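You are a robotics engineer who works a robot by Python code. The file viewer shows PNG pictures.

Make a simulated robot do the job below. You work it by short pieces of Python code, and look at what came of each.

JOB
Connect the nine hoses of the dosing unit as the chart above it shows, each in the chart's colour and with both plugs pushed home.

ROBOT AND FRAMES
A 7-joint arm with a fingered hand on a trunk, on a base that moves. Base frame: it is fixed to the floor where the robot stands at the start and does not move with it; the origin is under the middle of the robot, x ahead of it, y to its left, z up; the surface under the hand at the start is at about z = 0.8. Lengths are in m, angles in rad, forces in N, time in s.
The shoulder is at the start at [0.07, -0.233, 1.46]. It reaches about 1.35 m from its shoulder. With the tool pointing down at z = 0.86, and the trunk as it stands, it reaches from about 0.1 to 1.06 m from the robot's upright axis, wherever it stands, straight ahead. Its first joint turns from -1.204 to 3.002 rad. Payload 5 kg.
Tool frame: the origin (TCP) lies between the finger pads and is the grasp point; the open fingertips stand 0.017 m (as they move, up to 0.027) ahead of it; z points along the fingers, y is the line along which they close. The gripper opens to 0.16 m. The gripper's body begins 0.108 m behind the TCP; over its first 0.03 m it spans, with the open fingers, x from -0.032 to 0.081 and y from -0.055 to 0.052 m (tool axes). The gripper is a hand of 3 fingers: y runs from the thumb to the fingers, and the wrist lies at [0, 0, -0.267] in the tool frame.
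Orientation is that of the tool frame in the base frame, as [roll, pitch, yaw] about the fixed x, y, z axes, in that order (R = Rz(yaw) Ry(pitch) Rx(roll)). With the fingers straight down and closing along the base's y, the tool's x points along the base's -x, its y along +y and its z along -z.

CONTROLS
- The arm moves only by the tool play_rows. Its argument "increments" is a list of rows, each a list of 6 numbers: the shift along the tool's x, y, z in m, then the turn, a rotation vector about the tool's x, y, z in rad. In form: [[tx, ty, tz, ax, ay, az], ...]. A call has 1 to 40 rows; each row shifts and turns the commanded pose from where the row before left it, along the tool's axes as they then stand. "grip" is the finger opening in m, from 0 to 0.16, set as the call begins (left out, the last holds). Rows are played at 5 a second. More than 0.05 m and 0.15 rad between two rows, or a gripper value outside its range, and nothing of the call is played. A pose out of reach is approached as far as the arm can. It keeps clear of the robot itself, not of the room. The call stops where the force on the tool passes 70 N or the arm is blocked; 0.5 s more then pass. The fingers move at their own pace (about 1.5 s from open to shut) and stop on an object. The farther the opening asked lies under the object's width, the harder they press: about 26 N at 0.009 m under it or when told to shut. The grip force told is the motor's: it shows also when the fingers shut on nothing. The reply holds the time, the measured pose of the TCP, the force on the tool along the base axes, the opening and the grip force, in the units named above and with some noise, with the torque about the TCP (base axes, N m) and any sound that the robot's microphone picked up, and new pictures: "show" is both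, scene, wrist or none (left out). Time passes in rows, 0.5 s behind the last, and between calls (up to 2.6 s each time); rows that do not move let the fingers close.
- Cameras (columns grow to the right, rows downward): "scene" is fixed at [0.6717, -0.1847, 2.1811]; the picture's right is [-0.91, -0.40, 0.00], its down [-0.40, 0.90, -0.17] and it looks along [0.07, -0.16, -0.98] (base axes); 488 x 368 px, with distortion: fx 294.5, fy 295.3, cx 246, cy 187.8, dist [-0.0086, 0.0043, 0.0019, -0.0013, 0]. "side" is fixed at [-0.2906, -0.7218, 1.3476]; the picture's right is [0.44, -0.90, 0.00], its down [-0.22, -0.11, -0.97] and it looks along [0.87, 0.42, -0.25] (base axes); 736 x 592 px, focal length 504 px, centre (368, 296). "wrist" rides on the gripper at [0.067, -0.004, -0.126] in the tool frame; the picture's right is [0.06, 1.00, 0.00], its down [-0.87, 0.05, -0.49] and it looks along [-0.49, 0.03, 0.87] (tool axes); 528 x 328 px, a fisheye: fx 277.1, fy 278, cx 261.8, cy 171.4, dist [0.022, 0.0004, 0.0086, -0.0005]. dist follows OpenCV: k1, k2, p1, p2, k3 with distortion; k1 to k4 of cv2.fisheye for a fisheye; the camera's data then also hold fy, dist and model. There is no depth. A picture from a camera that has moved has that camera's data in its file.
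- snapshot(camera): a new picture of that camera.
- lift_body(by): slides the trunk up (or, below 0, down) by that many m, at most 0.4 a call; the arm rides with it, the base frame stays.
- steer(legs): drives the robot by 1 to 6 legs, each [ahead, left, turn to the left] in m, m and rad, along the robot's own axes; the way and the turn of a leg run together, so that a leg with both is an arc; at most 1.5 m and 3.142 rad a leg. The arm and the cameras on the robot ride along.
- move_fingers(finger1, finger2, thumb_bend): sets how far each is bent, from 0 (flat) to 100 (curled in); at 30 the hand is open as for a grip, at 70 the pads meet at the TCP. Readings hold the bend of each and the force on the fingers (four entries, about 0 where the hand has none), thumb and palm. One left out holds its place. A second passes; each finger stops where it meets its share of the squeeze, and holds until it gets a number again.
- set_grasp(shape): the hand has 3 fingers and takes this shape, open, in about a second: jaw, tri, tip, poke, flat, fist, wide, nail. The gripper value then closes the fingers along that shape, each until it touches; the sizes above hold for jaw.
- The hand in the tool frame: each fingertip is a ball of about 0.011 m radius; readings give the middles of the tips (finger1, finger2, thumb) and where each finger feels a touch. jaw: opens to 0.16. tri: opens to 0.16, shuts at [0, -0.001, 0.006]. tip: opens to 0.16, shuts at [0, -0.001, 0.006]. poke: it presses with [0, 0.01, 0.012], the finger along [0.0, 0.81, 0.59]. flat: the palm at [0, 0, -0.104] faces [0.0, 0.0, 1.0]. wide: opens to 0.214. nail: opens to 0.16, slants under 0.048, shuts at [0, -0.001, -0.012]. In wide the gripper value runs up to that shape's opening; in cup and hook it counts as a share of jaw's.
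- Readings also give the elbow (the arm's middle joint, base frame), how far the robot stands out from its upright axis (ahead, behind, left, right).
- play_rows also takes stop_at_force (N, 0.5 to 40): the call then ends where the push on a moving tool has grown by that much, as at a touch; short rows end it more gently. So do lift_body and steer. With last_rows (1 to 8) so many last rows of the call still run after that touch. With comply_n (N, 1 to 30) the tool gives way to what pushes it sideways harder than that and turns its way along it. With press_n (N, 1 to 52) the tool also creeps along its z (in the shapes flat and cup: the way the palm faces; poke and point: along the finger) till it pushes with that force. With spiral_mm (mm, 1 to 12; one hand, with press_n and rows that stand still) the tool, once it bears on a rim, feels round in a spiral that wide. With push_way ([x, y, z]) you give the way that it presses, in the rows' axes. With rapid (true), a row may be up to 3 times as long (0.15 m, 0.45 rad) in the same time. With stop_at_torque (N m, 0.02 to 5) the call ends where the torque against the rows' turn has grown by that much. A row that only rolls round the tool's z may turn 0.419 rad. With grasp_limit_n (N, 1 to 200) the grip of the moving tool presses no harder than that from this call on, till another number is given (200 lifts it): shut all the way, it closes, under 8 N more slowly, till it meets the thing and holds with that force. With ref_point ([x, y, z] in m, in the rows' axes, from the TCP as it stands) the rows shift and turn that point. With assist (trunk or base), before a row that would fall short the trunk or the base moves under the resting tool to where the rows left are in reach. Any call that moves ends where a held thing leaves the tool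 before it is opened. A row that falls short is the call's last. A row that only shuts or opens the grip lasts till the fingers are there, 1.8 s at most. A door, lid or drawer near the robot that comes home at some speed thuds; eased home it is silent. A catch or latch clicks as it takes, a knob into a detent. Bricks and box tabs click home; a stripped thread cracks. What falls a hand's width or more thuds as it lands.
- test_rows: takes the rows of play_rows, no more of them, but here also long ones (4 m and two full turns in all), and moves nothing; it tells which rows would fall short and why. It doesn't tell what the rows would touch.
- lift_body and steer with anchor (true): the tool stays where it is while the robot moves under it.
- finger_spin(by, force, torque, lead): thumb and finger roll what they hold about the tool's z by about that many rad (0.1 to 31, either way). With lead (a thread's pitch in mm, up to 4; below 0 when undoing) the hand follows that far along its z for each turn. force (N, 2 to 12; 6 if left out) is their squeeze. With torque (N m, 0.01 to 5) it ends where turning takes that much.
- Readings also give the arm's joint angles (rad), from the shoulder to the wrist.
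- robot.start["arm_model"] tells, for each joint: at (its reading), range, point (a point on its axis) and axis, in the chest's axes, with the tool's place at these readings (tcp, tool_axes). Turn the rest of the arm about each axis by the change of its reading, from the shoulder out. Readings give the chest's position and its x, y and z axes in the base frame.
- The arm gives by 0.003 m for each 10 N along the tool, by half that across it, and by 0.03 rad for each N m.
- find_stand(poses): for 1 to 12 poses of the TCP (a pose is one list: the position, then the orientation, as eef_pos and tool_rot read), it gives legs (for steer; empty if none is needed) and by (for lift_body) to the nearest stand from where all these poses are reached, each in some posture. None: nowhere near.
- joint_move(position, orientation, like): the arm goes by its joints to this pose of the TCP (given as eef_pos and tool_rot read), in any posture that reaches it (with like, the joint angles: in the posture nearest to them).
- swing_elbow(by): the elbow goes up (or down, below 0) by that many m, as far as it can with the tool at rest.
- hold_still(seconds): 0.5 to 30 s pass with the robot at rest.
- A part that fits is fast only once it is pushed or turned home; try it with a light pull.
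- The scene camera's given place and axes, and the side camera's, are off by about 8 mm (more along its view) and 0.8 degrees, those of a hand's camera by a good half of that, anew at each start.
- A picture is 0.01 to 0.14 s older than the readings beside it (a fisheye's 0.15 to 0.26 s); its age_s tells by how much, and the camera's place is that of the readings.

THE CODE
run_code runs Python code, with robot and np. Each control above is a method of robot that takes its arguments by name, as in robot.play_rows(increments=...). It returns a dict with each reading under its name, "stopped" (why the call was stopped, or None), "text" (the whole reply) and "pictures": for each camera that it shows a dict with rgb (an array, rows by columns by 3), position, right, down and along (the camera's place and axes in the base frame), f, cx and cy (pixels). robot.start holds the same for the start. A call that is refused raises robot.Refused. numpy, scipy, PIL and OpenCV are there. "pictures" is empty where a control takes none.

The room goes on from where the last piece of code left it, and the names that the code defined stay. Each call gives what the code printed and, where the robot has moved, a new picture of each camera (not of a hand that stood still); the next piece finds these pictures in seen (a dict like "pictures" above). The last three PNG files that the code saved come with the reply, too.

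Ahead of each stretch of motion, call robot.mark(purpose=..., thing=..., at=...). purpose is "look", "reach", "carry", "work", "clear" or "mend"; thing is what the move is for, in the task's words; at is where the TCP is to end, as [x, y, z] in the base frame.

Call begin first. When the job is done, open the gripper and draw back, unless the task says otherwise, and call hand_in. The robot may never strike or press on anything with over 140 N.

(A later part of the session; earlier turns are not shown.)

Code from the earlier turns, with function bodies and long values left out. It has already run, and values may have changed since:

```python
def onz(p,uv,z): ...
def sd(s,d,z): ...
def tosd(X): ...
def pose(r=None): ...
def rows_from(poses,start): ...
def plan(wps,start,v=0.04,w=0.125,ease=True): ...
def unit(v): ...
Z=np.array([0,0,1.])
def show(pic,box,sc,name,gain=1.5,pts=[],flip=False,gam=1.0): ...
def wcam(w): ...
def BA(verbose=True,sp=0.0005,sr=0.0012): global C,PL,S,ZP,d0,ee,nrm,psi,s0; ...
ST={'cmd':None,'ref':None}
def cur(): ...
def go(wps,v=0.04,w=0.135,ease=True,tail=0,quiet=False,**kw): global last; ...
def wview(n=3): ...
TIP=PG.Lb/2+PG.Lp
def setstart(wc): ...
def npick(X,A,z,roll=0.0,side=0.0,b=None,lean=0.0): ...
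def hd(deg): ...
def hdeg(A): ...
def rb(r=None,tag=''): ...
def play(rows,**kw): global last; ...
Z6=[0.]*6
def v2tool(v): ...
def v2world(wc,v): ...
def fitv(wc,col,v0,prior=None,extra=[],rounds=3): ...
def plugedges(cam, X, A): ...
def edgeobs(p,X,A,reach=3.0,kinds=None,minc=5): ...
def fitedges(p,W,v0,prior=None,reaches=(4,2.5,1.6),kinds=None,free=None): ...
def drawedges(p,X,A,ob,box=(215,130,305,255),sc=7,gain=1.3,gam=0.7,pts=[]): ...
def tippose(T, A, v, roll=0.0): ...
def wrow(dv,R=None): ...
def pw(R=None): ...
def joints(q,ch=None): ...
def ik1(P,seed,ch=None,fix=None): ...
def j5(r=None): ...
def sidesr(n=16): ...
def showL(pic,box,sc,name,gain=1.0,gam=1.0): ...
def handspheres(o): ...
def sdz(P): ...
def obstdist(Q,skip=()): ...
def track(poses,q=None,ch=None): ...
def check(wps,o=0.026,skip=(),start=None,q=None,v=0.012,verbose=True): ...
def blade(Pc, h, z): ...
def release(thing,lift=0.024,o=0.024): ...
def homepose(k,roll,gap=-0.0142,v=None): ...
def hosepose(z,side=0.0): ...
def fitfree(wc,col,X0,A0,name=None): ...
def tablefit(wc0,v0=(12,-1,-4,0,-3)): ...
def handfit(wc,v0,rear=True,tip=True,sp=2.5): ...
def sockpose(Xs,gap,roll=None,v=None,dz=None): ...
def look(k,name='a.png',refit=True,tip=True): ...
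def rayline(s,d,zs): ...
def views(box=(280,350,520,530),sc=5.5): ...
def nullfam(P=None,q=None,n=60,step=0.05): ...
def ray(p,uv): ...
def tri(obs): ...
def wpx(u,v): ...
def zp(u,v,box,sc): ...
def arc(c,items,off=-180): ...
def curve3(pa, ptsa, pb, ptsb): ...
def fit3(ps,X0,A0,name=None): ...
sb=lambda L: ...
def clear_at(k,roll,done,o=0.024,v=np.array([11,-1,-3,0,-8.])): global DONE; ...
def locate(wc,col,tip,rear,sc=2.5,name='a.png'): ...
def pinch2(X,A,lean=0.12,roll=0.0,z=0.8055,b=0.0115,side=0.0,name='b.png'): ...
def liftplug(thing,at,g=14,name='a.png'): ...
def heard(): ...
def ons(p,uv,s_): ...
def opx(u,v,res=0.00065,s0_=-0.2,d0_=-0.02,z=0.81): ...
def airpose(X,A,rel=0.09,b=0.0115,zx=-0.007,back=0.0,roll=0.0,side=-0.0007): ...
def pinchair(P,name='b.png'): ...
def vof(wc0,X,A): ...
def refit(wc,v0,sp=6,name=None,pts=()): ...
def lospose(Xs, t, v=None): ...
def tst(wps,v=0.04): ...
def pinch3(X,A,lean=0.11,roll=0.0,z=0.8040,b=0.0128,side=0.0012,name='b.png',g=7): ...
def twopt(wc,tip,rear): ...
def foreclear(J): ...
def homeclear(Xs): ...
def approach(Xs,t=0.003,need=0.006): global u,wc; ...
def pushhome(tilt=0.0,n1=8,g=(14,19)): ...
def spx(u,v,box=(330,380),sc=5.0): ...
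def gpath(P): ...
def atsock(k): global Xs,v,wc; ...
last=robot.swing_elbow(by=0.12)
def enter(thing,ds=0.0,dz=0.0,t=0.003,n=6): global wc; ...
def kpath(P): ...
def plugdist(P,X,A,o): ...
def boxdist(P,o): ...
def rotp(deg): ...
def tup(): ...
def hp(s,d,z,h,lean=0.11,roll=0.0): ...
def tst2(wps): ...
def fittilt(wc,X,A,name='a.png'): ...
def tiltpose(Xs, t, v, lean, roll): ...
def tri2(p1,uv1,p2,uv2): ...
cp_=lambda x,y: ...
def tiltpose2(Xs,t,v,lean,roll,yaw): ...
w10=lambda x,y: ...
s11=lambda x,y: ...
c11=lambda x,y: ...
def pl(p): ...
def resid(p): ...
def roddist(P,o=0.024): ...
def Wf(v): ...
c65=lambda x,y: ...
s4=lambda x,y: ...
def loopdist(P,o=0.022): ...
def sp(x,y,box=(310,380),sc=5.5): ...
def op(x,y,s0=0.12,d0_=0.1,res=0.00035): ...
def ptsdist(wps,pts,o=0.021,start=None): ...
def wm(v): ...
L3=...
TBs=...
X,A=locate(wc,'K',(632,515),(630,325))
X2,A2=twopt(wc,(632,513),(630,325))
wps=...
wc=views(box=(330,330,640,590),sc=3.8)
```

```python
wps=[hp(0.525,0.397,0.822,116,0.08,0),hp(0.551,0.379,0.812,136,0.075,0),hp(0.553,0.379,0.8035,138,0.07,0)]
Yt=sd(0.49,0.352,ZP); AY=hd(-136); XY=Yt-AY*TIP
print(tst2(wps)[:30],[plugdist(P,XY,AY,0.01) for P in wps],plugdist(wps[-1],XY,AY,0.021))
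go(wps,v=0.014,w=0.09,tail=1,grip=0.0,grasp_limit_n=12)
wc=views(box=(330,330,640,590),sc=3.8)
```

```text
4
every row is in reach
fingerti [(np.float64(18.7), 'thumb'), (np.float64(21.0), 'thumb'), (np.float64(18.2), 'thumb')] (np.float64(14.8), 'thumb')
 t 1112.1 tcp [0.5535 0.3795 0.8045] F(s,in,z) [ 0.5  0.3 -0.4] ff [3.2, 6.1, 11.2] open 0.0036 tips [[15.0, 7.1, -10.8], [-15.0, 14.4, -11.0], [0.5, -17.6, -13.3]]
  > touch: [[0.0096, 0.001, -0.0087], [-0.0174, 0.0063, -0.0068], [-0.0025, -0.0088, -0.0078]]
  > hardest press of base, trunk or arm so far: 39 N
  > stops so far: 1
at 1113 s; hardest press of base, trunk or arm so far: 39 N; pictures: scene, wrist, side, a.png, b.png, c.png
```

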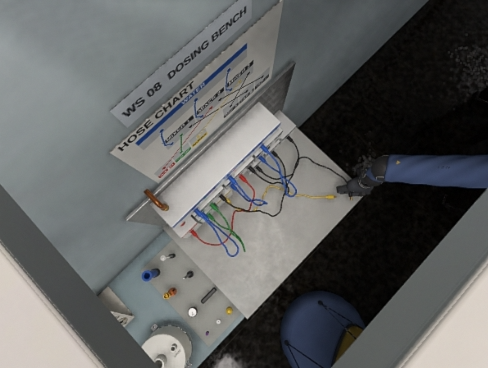

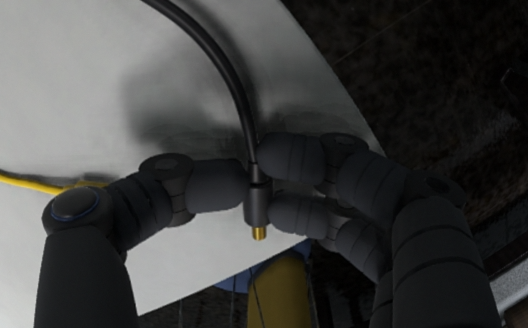

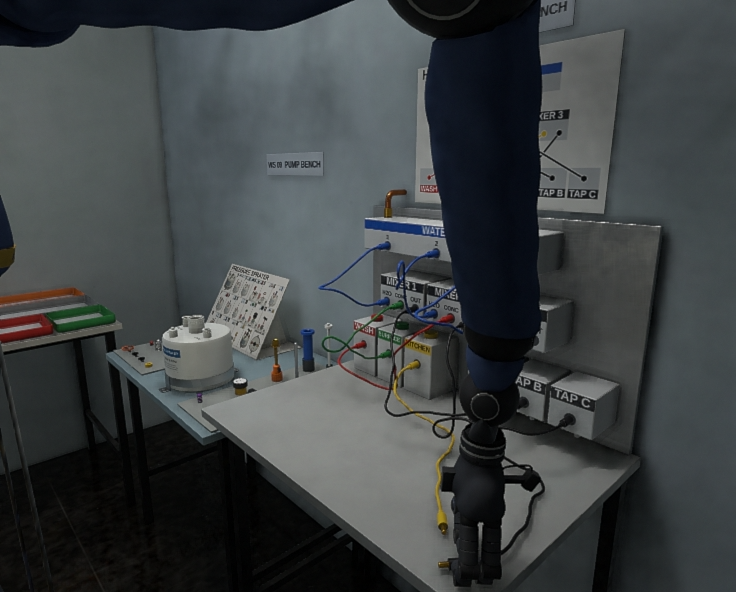

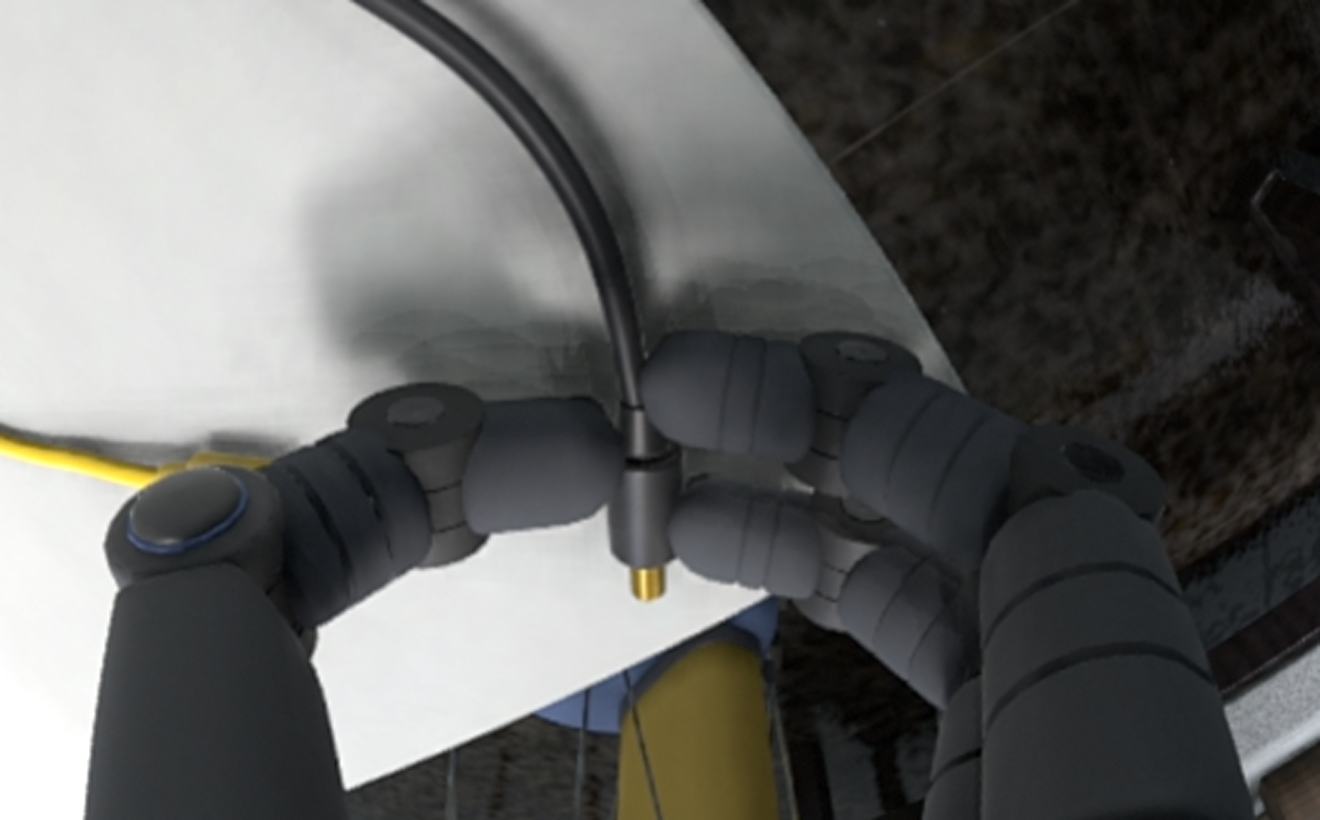

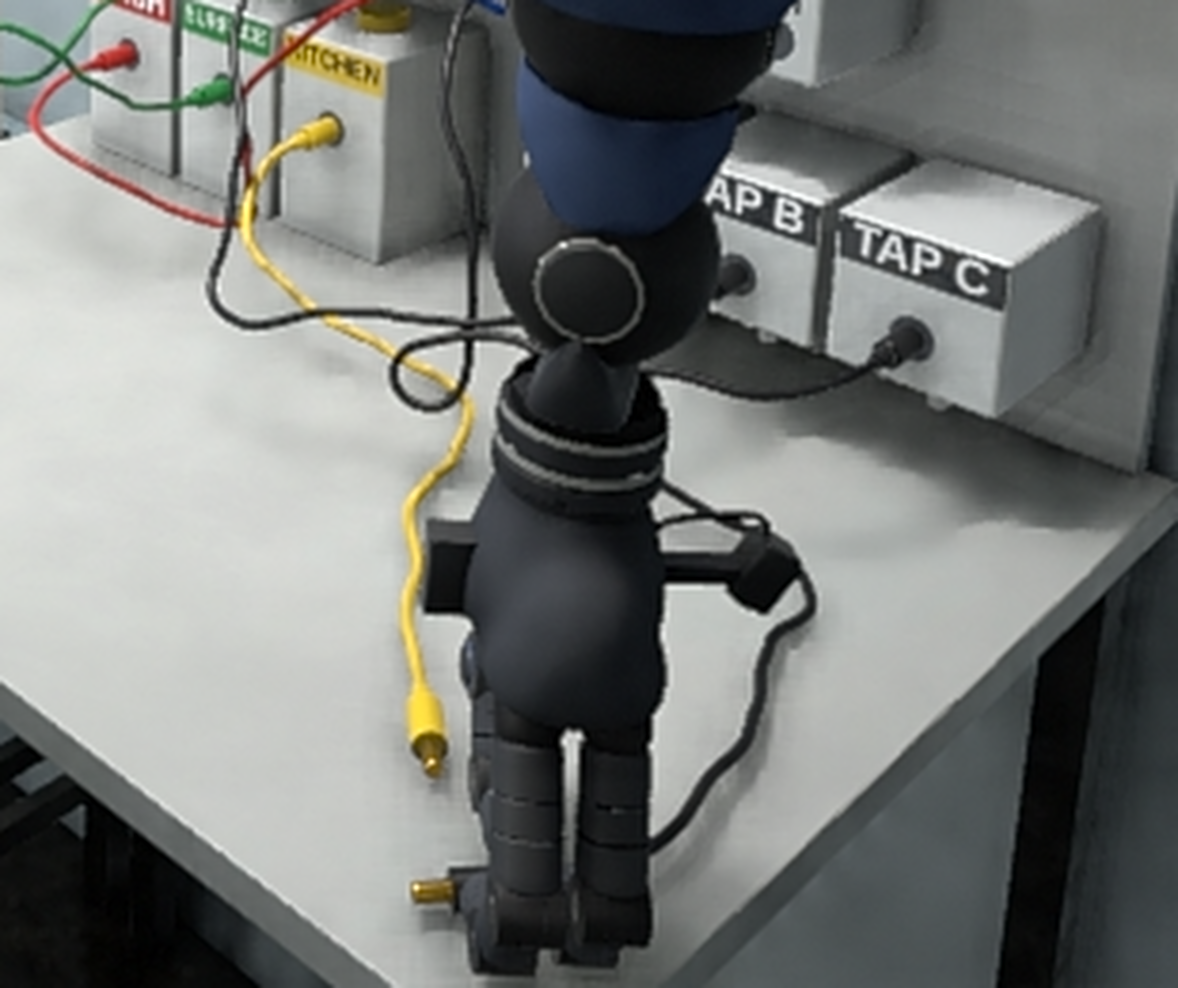

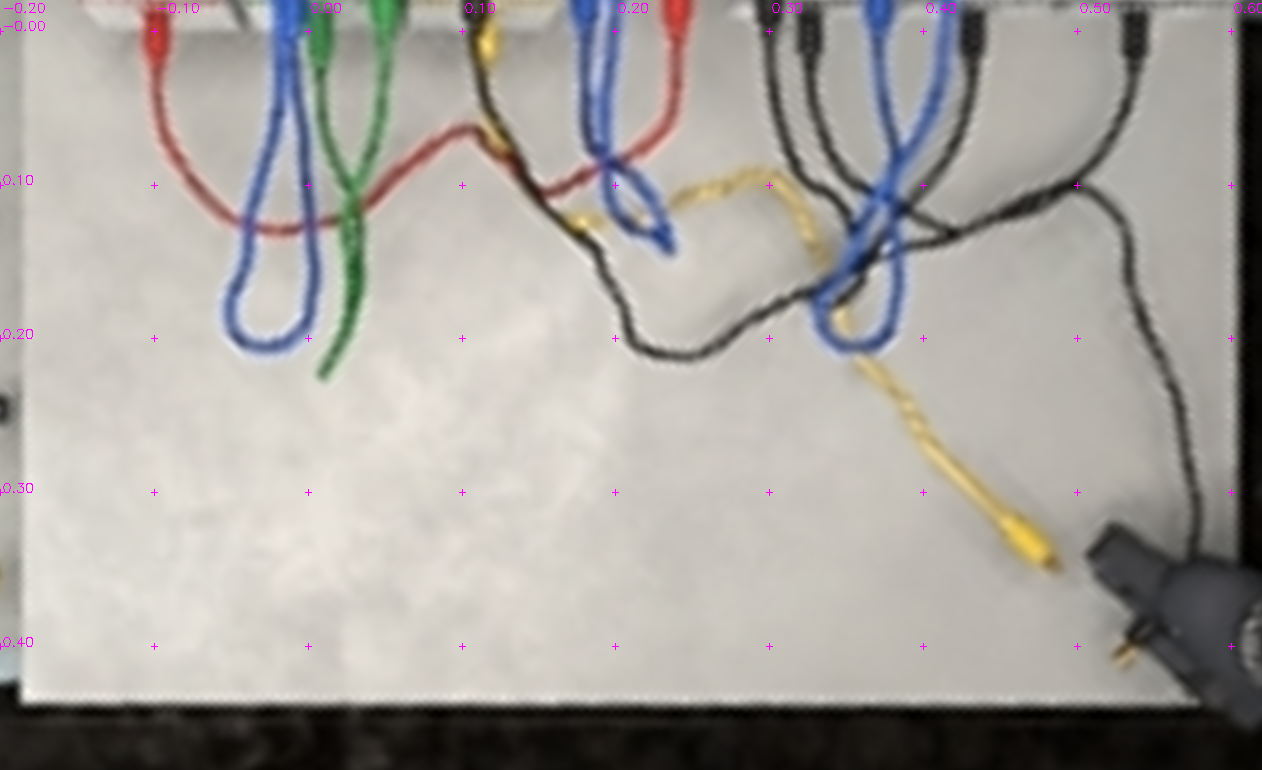

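```python
play([wrow(-Z*0.0008)])
robot.mark(purpose='clear',thing='black hose plug on the bench',at=[float(v) for v in pose()[0]+Z*0.025])
play([Z6]*3,grip=0.022)
wc=wview(); show(wc,(0,0,528,328),2.5,'a.png',1.2,gam=0.8)
```

```text
t 1113.0 tcp [0.5538 0.3789 0.8041] F(s,in,z) [ 0.3 -0.4 -0.6] ff [3.3, 6.1, 11.4] open 0.0036 tips [[15.0, 7.1, -10.8], [-15.0, 14.4, -11.0], [0.5, -17.6, -13.3]]
  > touch: [[0.0097, 0.0003, -0.0079], [-0.0175, 0.0077, -0.0066], [-0.0023, -0.0094, -0.0081]]
  > hardest press of base, trunk or arm so far: 39 N
  > stops so far: 1
 t 1114.4 tcp [0.5539 0.3789 0.8043] F(s,in,z) [0. 0. 0.] ff [0.0, 0.2, 0.1] open 0.0227 tips [[14.7, 21.1, -11.6], [-15.5, 22.5, -12.3], [0.4, -24.2, -12.7]]
  > hardest press of base, trunk or arm so far: 39 N
  > stops so far: 1
at 1115 s; hardest press of base, trunk or arm so far: 39 N; pictures: scene, wrist, side, a.png
```

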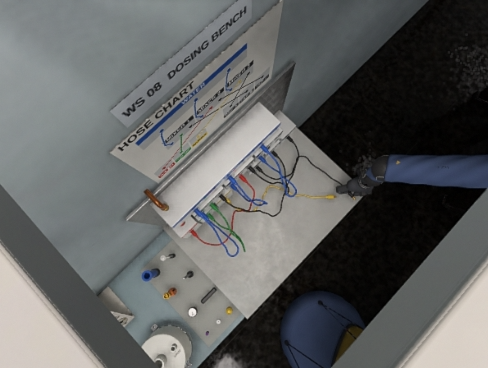

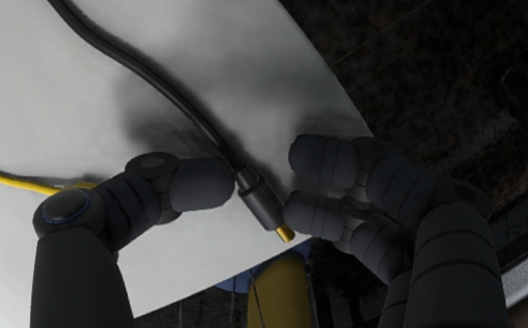

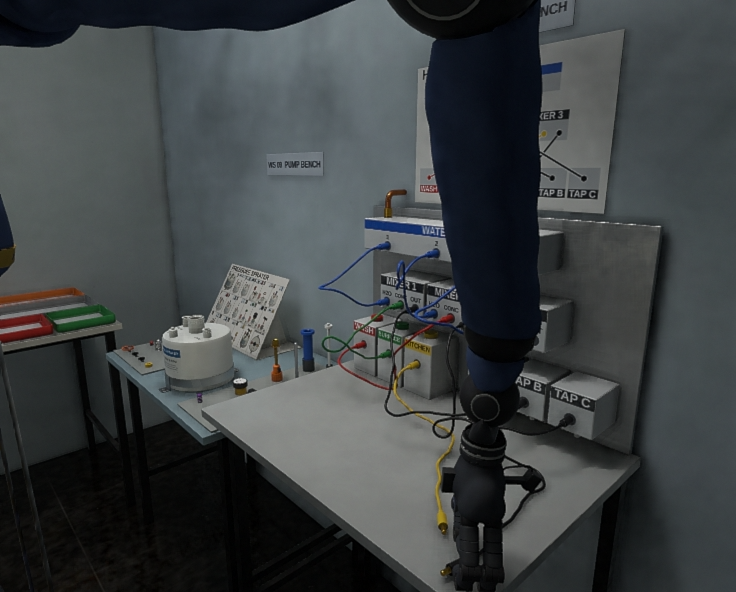

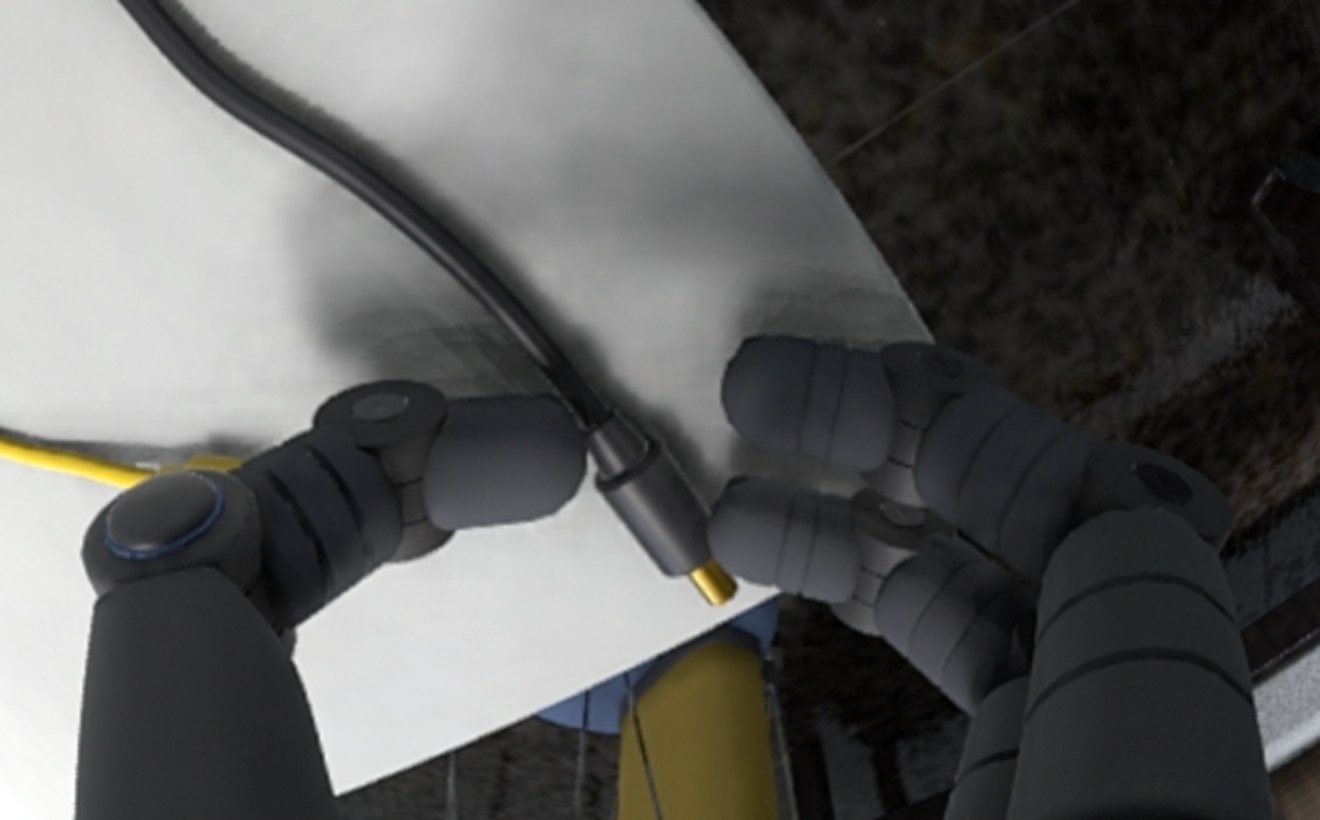

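```python
XY=sd(0.4705,0.3325,ZP); AY=hd(-136)
Ph=npick(XY,hd(-134),0.83,roll=0.0,side=0.0008,b=0.0126,lean=0.07)
wps=[hp(0.553,0.379,0.835,138,0.06,0),hp(0.54,0.37,0.875,95,0.04,0),hp(0.515,0.355,0.895,30,0.03,0),hp(0.49,0.338,0.89,-40,0.03,0),hp(0.468,0.326,0.865,-105,0.05,0),Ph]
print(tst2(wps)); check(wps,0.021); print(ptsdist(wps,L3[:4]+TBs[3:]))
```

```text
25
every row is in reach
fingertips at the last pose, as now bent (base frame): [[0.421, -0.527, 0.841], [0.394, -0.541, 0.843], [0.389, -0.493, 0.843]]
51 steps; {'table': (16, 'thumb', 0)} q end [ 1.34  1.41 -2.13  1.72 -0.86 -0.15  2.98] min margin j7 0.02 j5 [0.455 0.297 1.189]
[141, 164, 131, 148, 135, 142, 128]
at 1115 s; hardest press of base, trunk or arm so far: 39 N; pictures: scene, wrist, side
```

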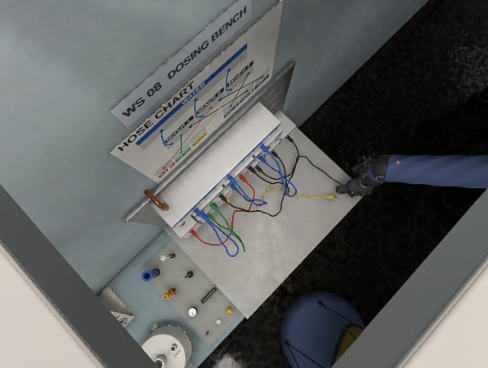

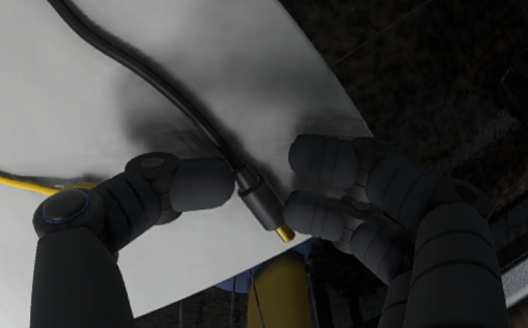

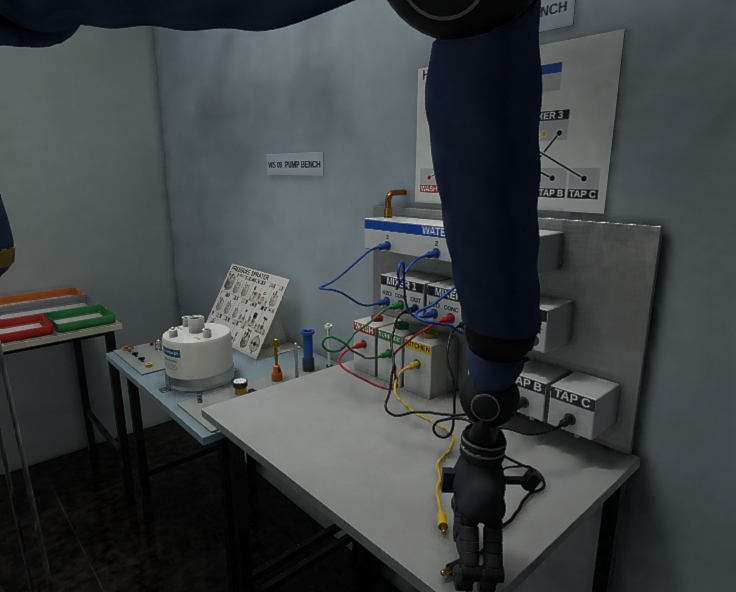

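```python
st=cur(); P1=(st[0]+Z*0.024,st[1])
ps=[(st[0]+Z*0.008,st[1]),P1]+plan(wps[1:],P1,0.03,0.145,True)
rows=rows_from(ps,st)+[[0.]*6]*3; print(len(rows))
play(rows[:2],grip=0.022)
robot.mark(purpose='reach',thing='yellow hose plug',at=[float(v) for v in Ph[0]])
ST['cmd']=None
go(wps[1:],v=0.03,w=0.145,tail=3,grip=0.022)
wc=views(box=(330,330,640,590),sc=3.8)
```

```text
40
 t 1115.6 tcp [0.5527 0.3783 0.8285] F(s,in,z) [-1.3  0.3  0.2] ff [0.0, 0.2, 0.0] open 0.0223 tips [[14.7, 21.1, -11.6], [-15.5, 22.5, -12.3], [0.3, -23.9, -12.2]]
  > hardest press of base, trunk or arm so far: 39 N
  > stops so far: 1
 t 1123.3 tcp [0.4626 0.3249 0.8298] F(s,in,z) [-0.1  0.1  0. ] ff [0.1, 0.1, 0.1] open 0.0223 tips [[14.7, 21.1, -11.6], [-15.5, 22.5, -12.3], [0.3, -23.9, -12.2]]
  > heard: thud
  > hardest press of base, trunk or arm so far: 39 N
  > stops so far: 1
at 1123 s; hardest press of base, trunk or arm so far: 39 N; pictures: scene, wrist, side, a.png, b.png, c.png
```

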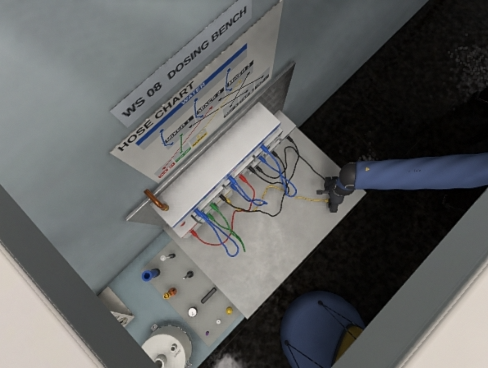

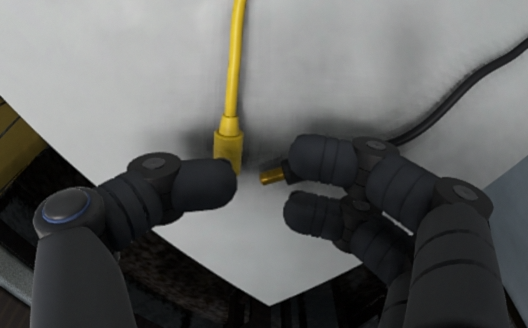

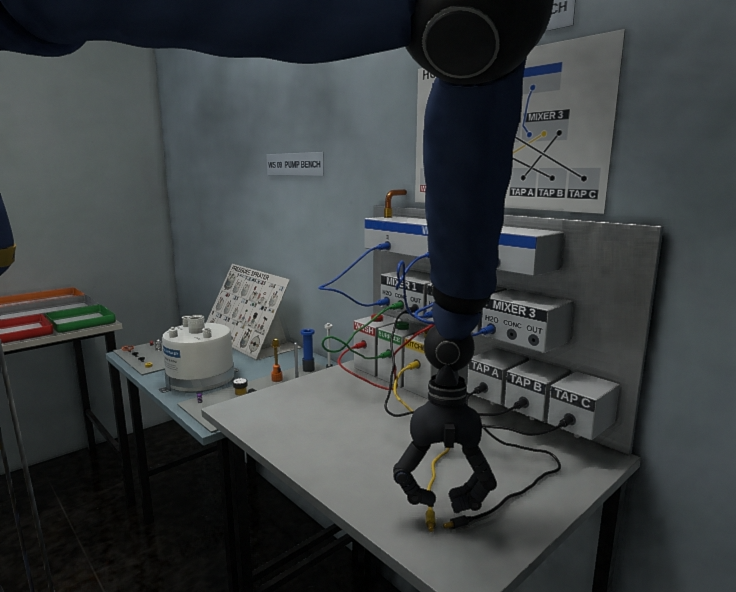

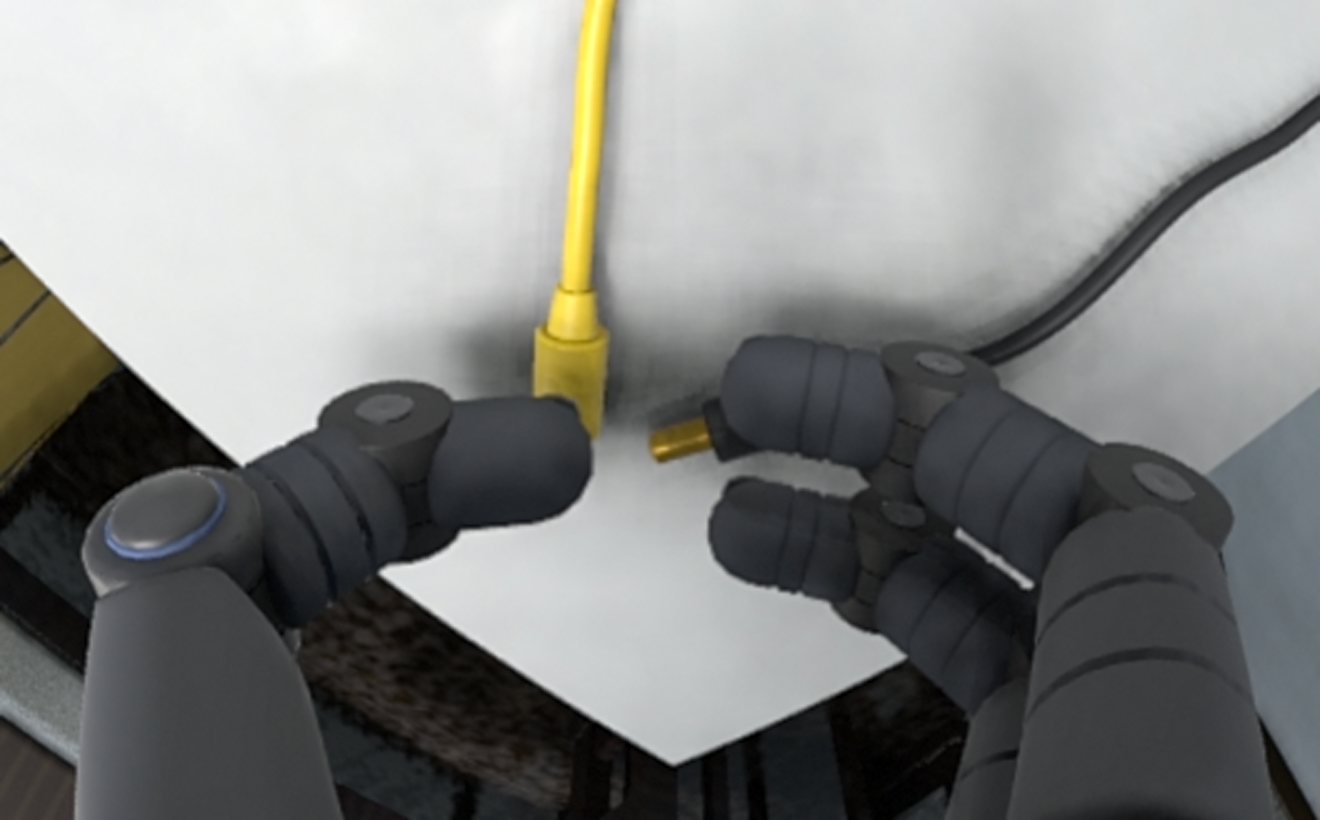

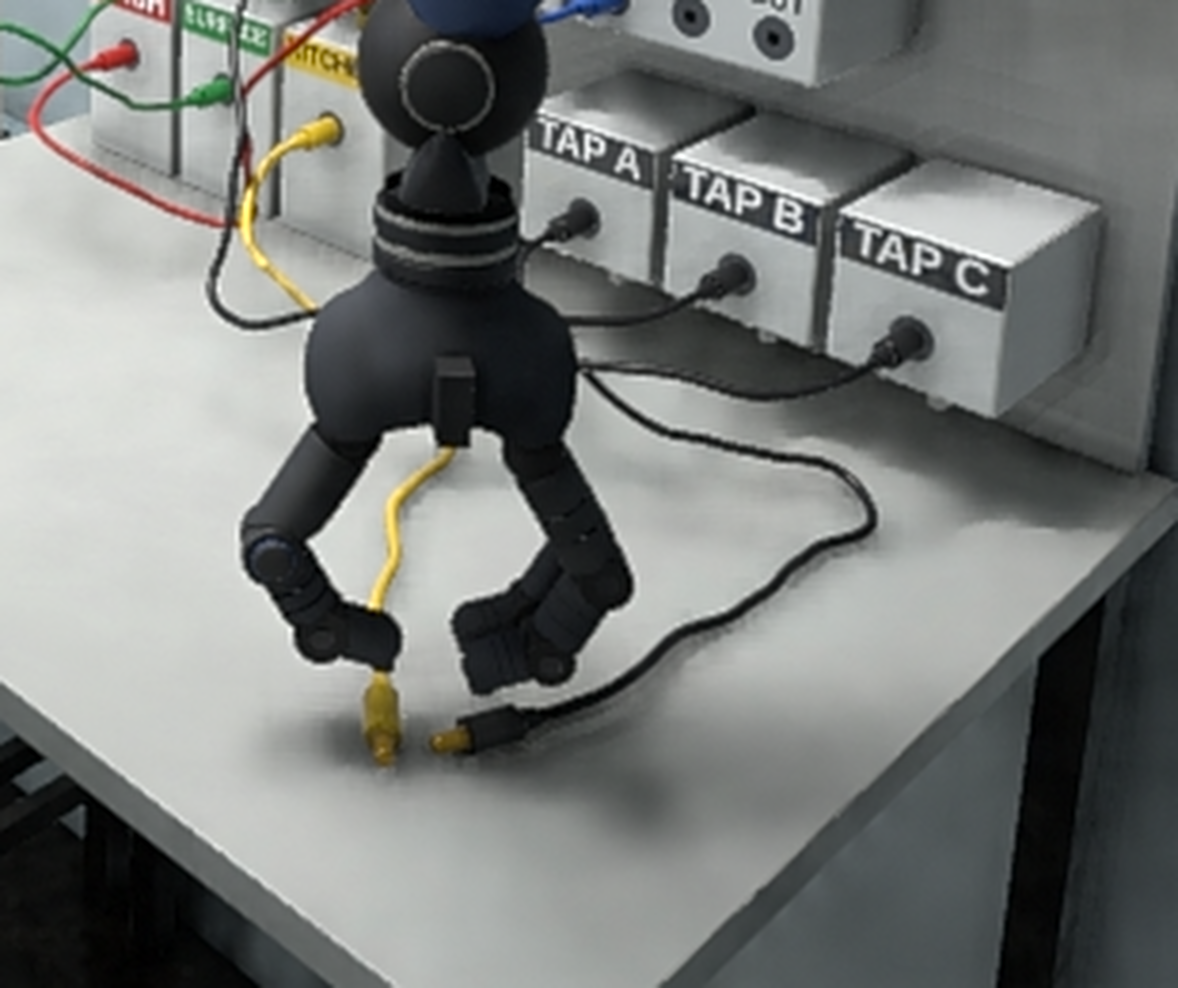

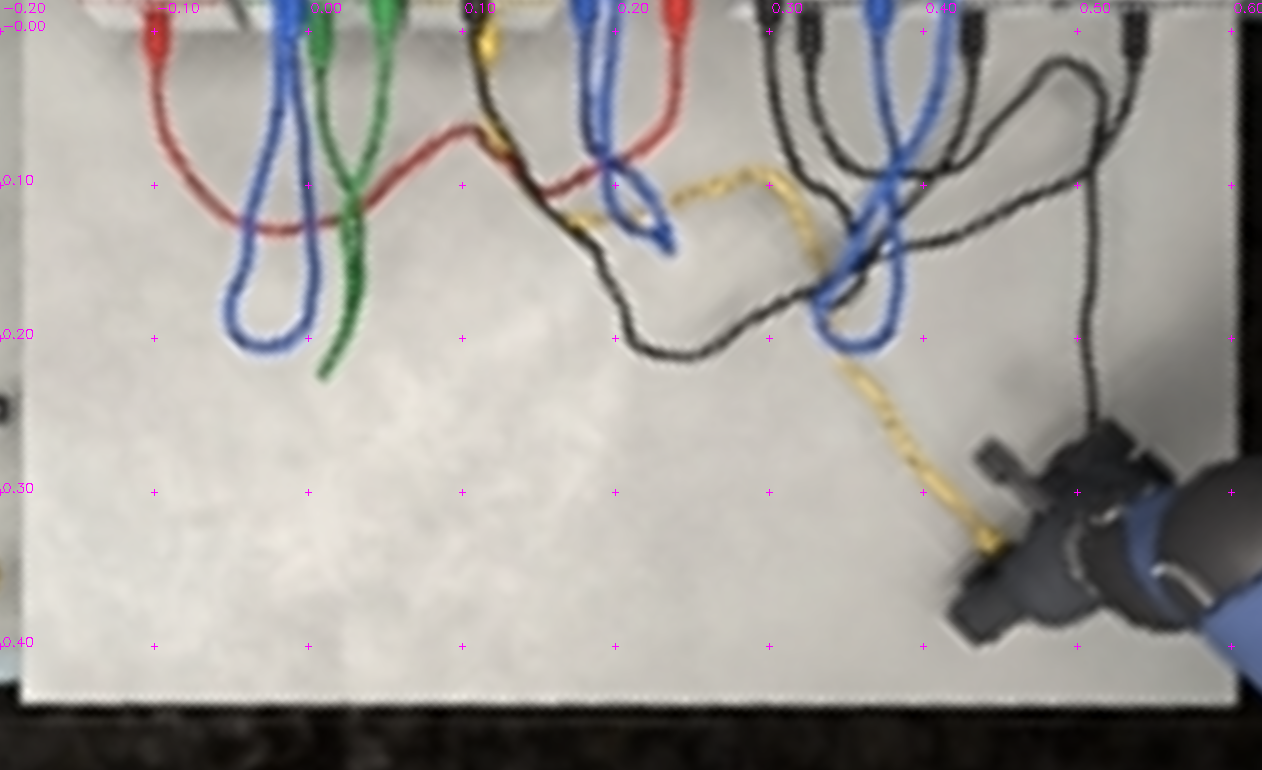

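```python
Rr=onz(wc,wpx(574,286),ZP); Fb=onz(wc,wpx(567,425),ZP); A0=unit(Fb-Rr); X0=Rr+A0*0.023
print(tosd(X0).round(4),hdeg(A0))
X,A=fitfree(wc,'Y',X0,A0,'a.png')
KT=onz(wc,wpx(652,448),ZP); KF=onz(wc,wpx(716,428),ZP); KH=onz(wc,wpx(985,356),0.8045); KH2=onz(wc,wpx(1060,315),0.8035)
AK=unit(KT-KF); print(tosd(KT).round(4),tosd(KF).round(4),tosd(KH).round(4),tosd(KH2).round(4),hdeg(AK),hdeg(unit(KT-KH)))
U=np.cross(Z,A)
for nm,p in (('Ktip',KT),('Kfront',KF),('Khose',KH),('Khose2',KH2)): print(nm,'along',round((p-X)@A*1000),'left',round((p-X)@U*1000))
```

```text
[0.4539 0.3402 0.8085] -136.82473309033978
fit [0.4539 0.3397 0.8085] -137.2 pitch -0.2 vs area fit [ 0.4 -0.9  0. ] 1.3 res 0.36 31 in tool [ -0.3 -17.3  21.2]
[0.4796 0.3378 0.8085] [0.4849 0.3228 0.8085] [0.513  0.2618 0.8045] [0.5165 0.2402 0.8035] 160.4965859466565 156.21541140591506
Ktip along 16 left 20
Kfront along 9 left 34
Khose along -17 left 96
Khose2 along -30 left 114
at 1123 s; hardest press of base, trunk or arm so far: 39 N; pictures: a.png
```

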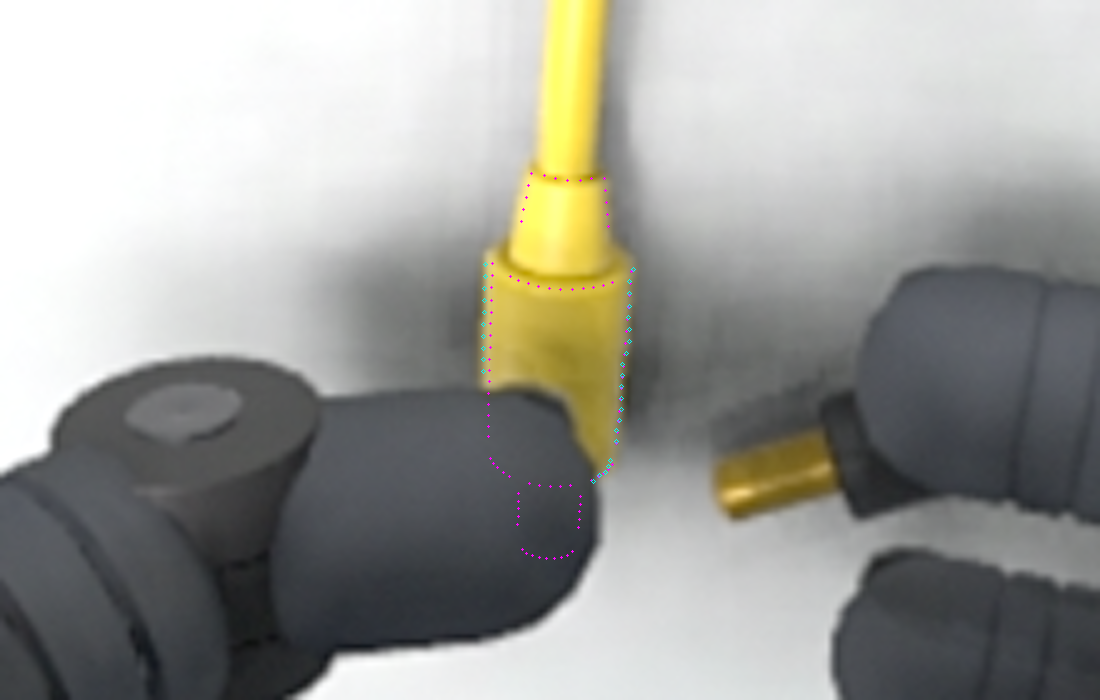

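```python
XK=KT-hd(158)*TIP; AK=hd(158)
Hd=hd(-136); P=npick(X,Hd,0.8038,roll=0.0,side=0.0008,b=0.0126,lean=0.07); P1=(P[0]-A*0.024+Z*0.001,P[1]); P0=(P[0]-A*0.021+Z*0.016,P[1])
print([plugdist(q_,XK,AK,0.022) for q_ in (P0,P1,P)],[plugdist(q_,X,A,0.022) for q_ in (P0,P1,P)])
print(tst2([P0,P1,P])[:100])
setstart(wc); robot.mark(purpose='mend',thing='yellow hose plug (black plug in the way)',at=[float(v) for v in P[0]])
go([P0,P1],v=0.012,tail=2,stop_at_force=4)
wc=wview(); show(wc,(0,0,528,328),2.5,'a.png',1.2,gam=0.8)
```

```text
[(np.float64(17.6), 'frontf'), (np.float64(9.2), 'frontf'), (np.float64(-5.5), 'frontf')] [(np.float64(16.2), 'frontf'), (np.float64(8.8), 'frontf'), (np.float64(4.6), 'thumb')]
2
every row is in reach
fingertips at the last pose, as now bent (base frame): [[0.421, -0.511, 0.815]
 t 1126.0 tcp [0.4276 0.3098 0.805 ] F(s,in,z) [-0.  -0.4 -0.5] ff [0.0, 0.0, 0.0] open 0.0223 tips [[14.7, 21.1, -11.6], [-15.5, 22.5, -12.3], [0.3, -23.9, -12.2]]
  > hardest press of base, trunk or arm so far: 39 N
  > stops so far: 1
at 1126 s; hardest press of base, trunk or arm so far: 39 N; pictures: scene, wrist, side, a.png
```

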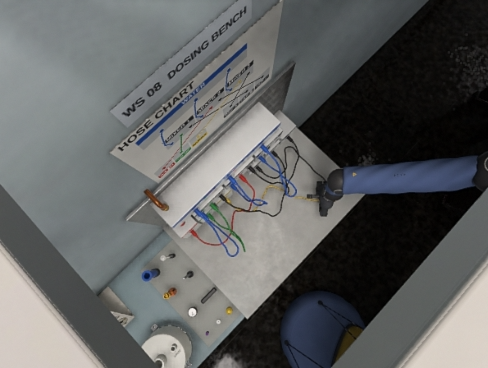

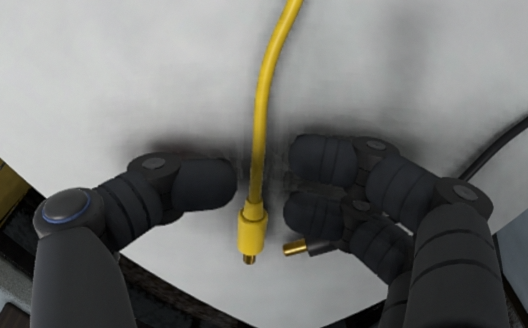

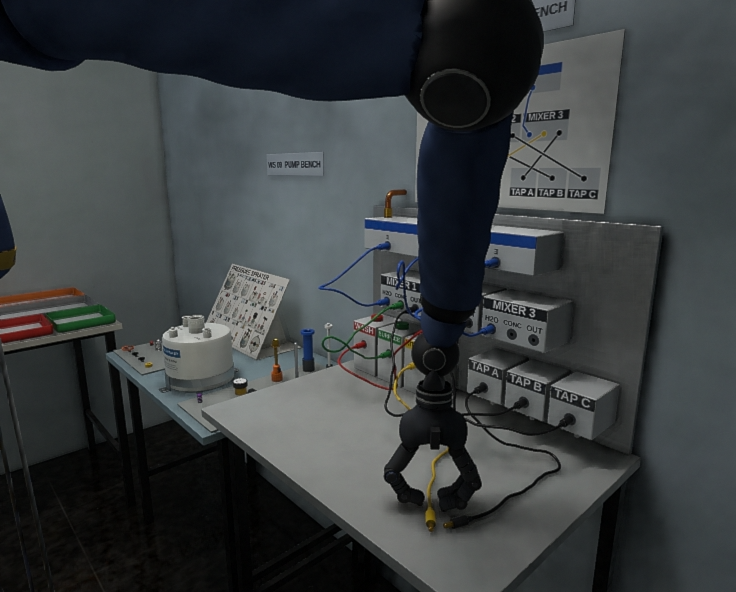

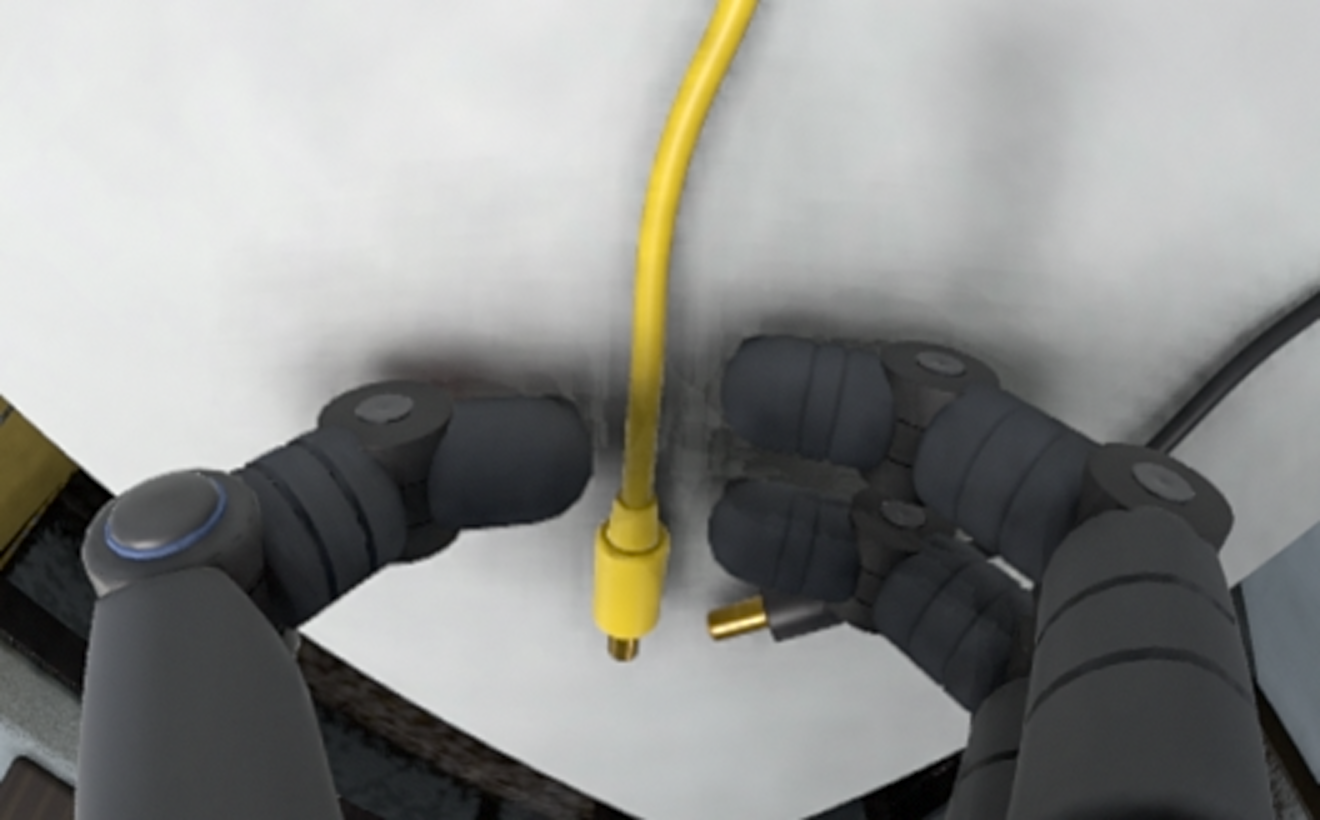

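```python
X1,A1=fitfree(wc,'Y',X,A,'a.png')
if np.linalg.norm(X1-X)<0.003:
    X,A=X1,A1
    P=npick(X,hd(max(hdeg(A),-138) if hdeg(A)<0 else -138),0.8040,roll=0.0,side=0.0008,b=0.0120,lean=0.07); print(tst2([P])[:60])
    setstart(wc); go([P],v=0.008,tail=2,stop_at_force=4)
    wc=wview(); show(wc,(0,0,528,328),2.5,'b.png',1.2,gam=0.8); X2,A2=fitfree(wc,'Y',X,A,'a.png')
```

```text
fit [0.4519 0.3398 0.8085] -136.6 pitch 0.7 vs area fit [0.9 0.3 0. ] 0.8 res 0.19 65 in tool [-38.3  -2.4  -0.3]
1
every row is in reach
fingertips at the last pose, as now be
 t 1128.0 tcp [0.4454 0.3288 0.8044] F(s,in,z) [-0.3  0.7  2.3] ff [0.0, 2.3, 0.1] open 0.0213 tips [[14.7, 21.1, -11.6], [-15.0, 20.9, -11.4], [0.3, -23.9, -12.2]]
  > touch: [-, [-0.0185, 0.0478, -0.0098], -]
  > hardest press of base, trunk or arm so far: 39 N
  > stops so far: 1
fit [0.4534 0.3407 0.8085] -136.5 pitch 1.1 vs area fit [0.3 0.2 0. ] 1.1 res 0.25 66 in tool [-13.9  -0.7  -2.5]
at 1128 s; hardest press of base, trunk or arm so far: 39 N; pictures: scene, wrist, side, b.png, a.png
```

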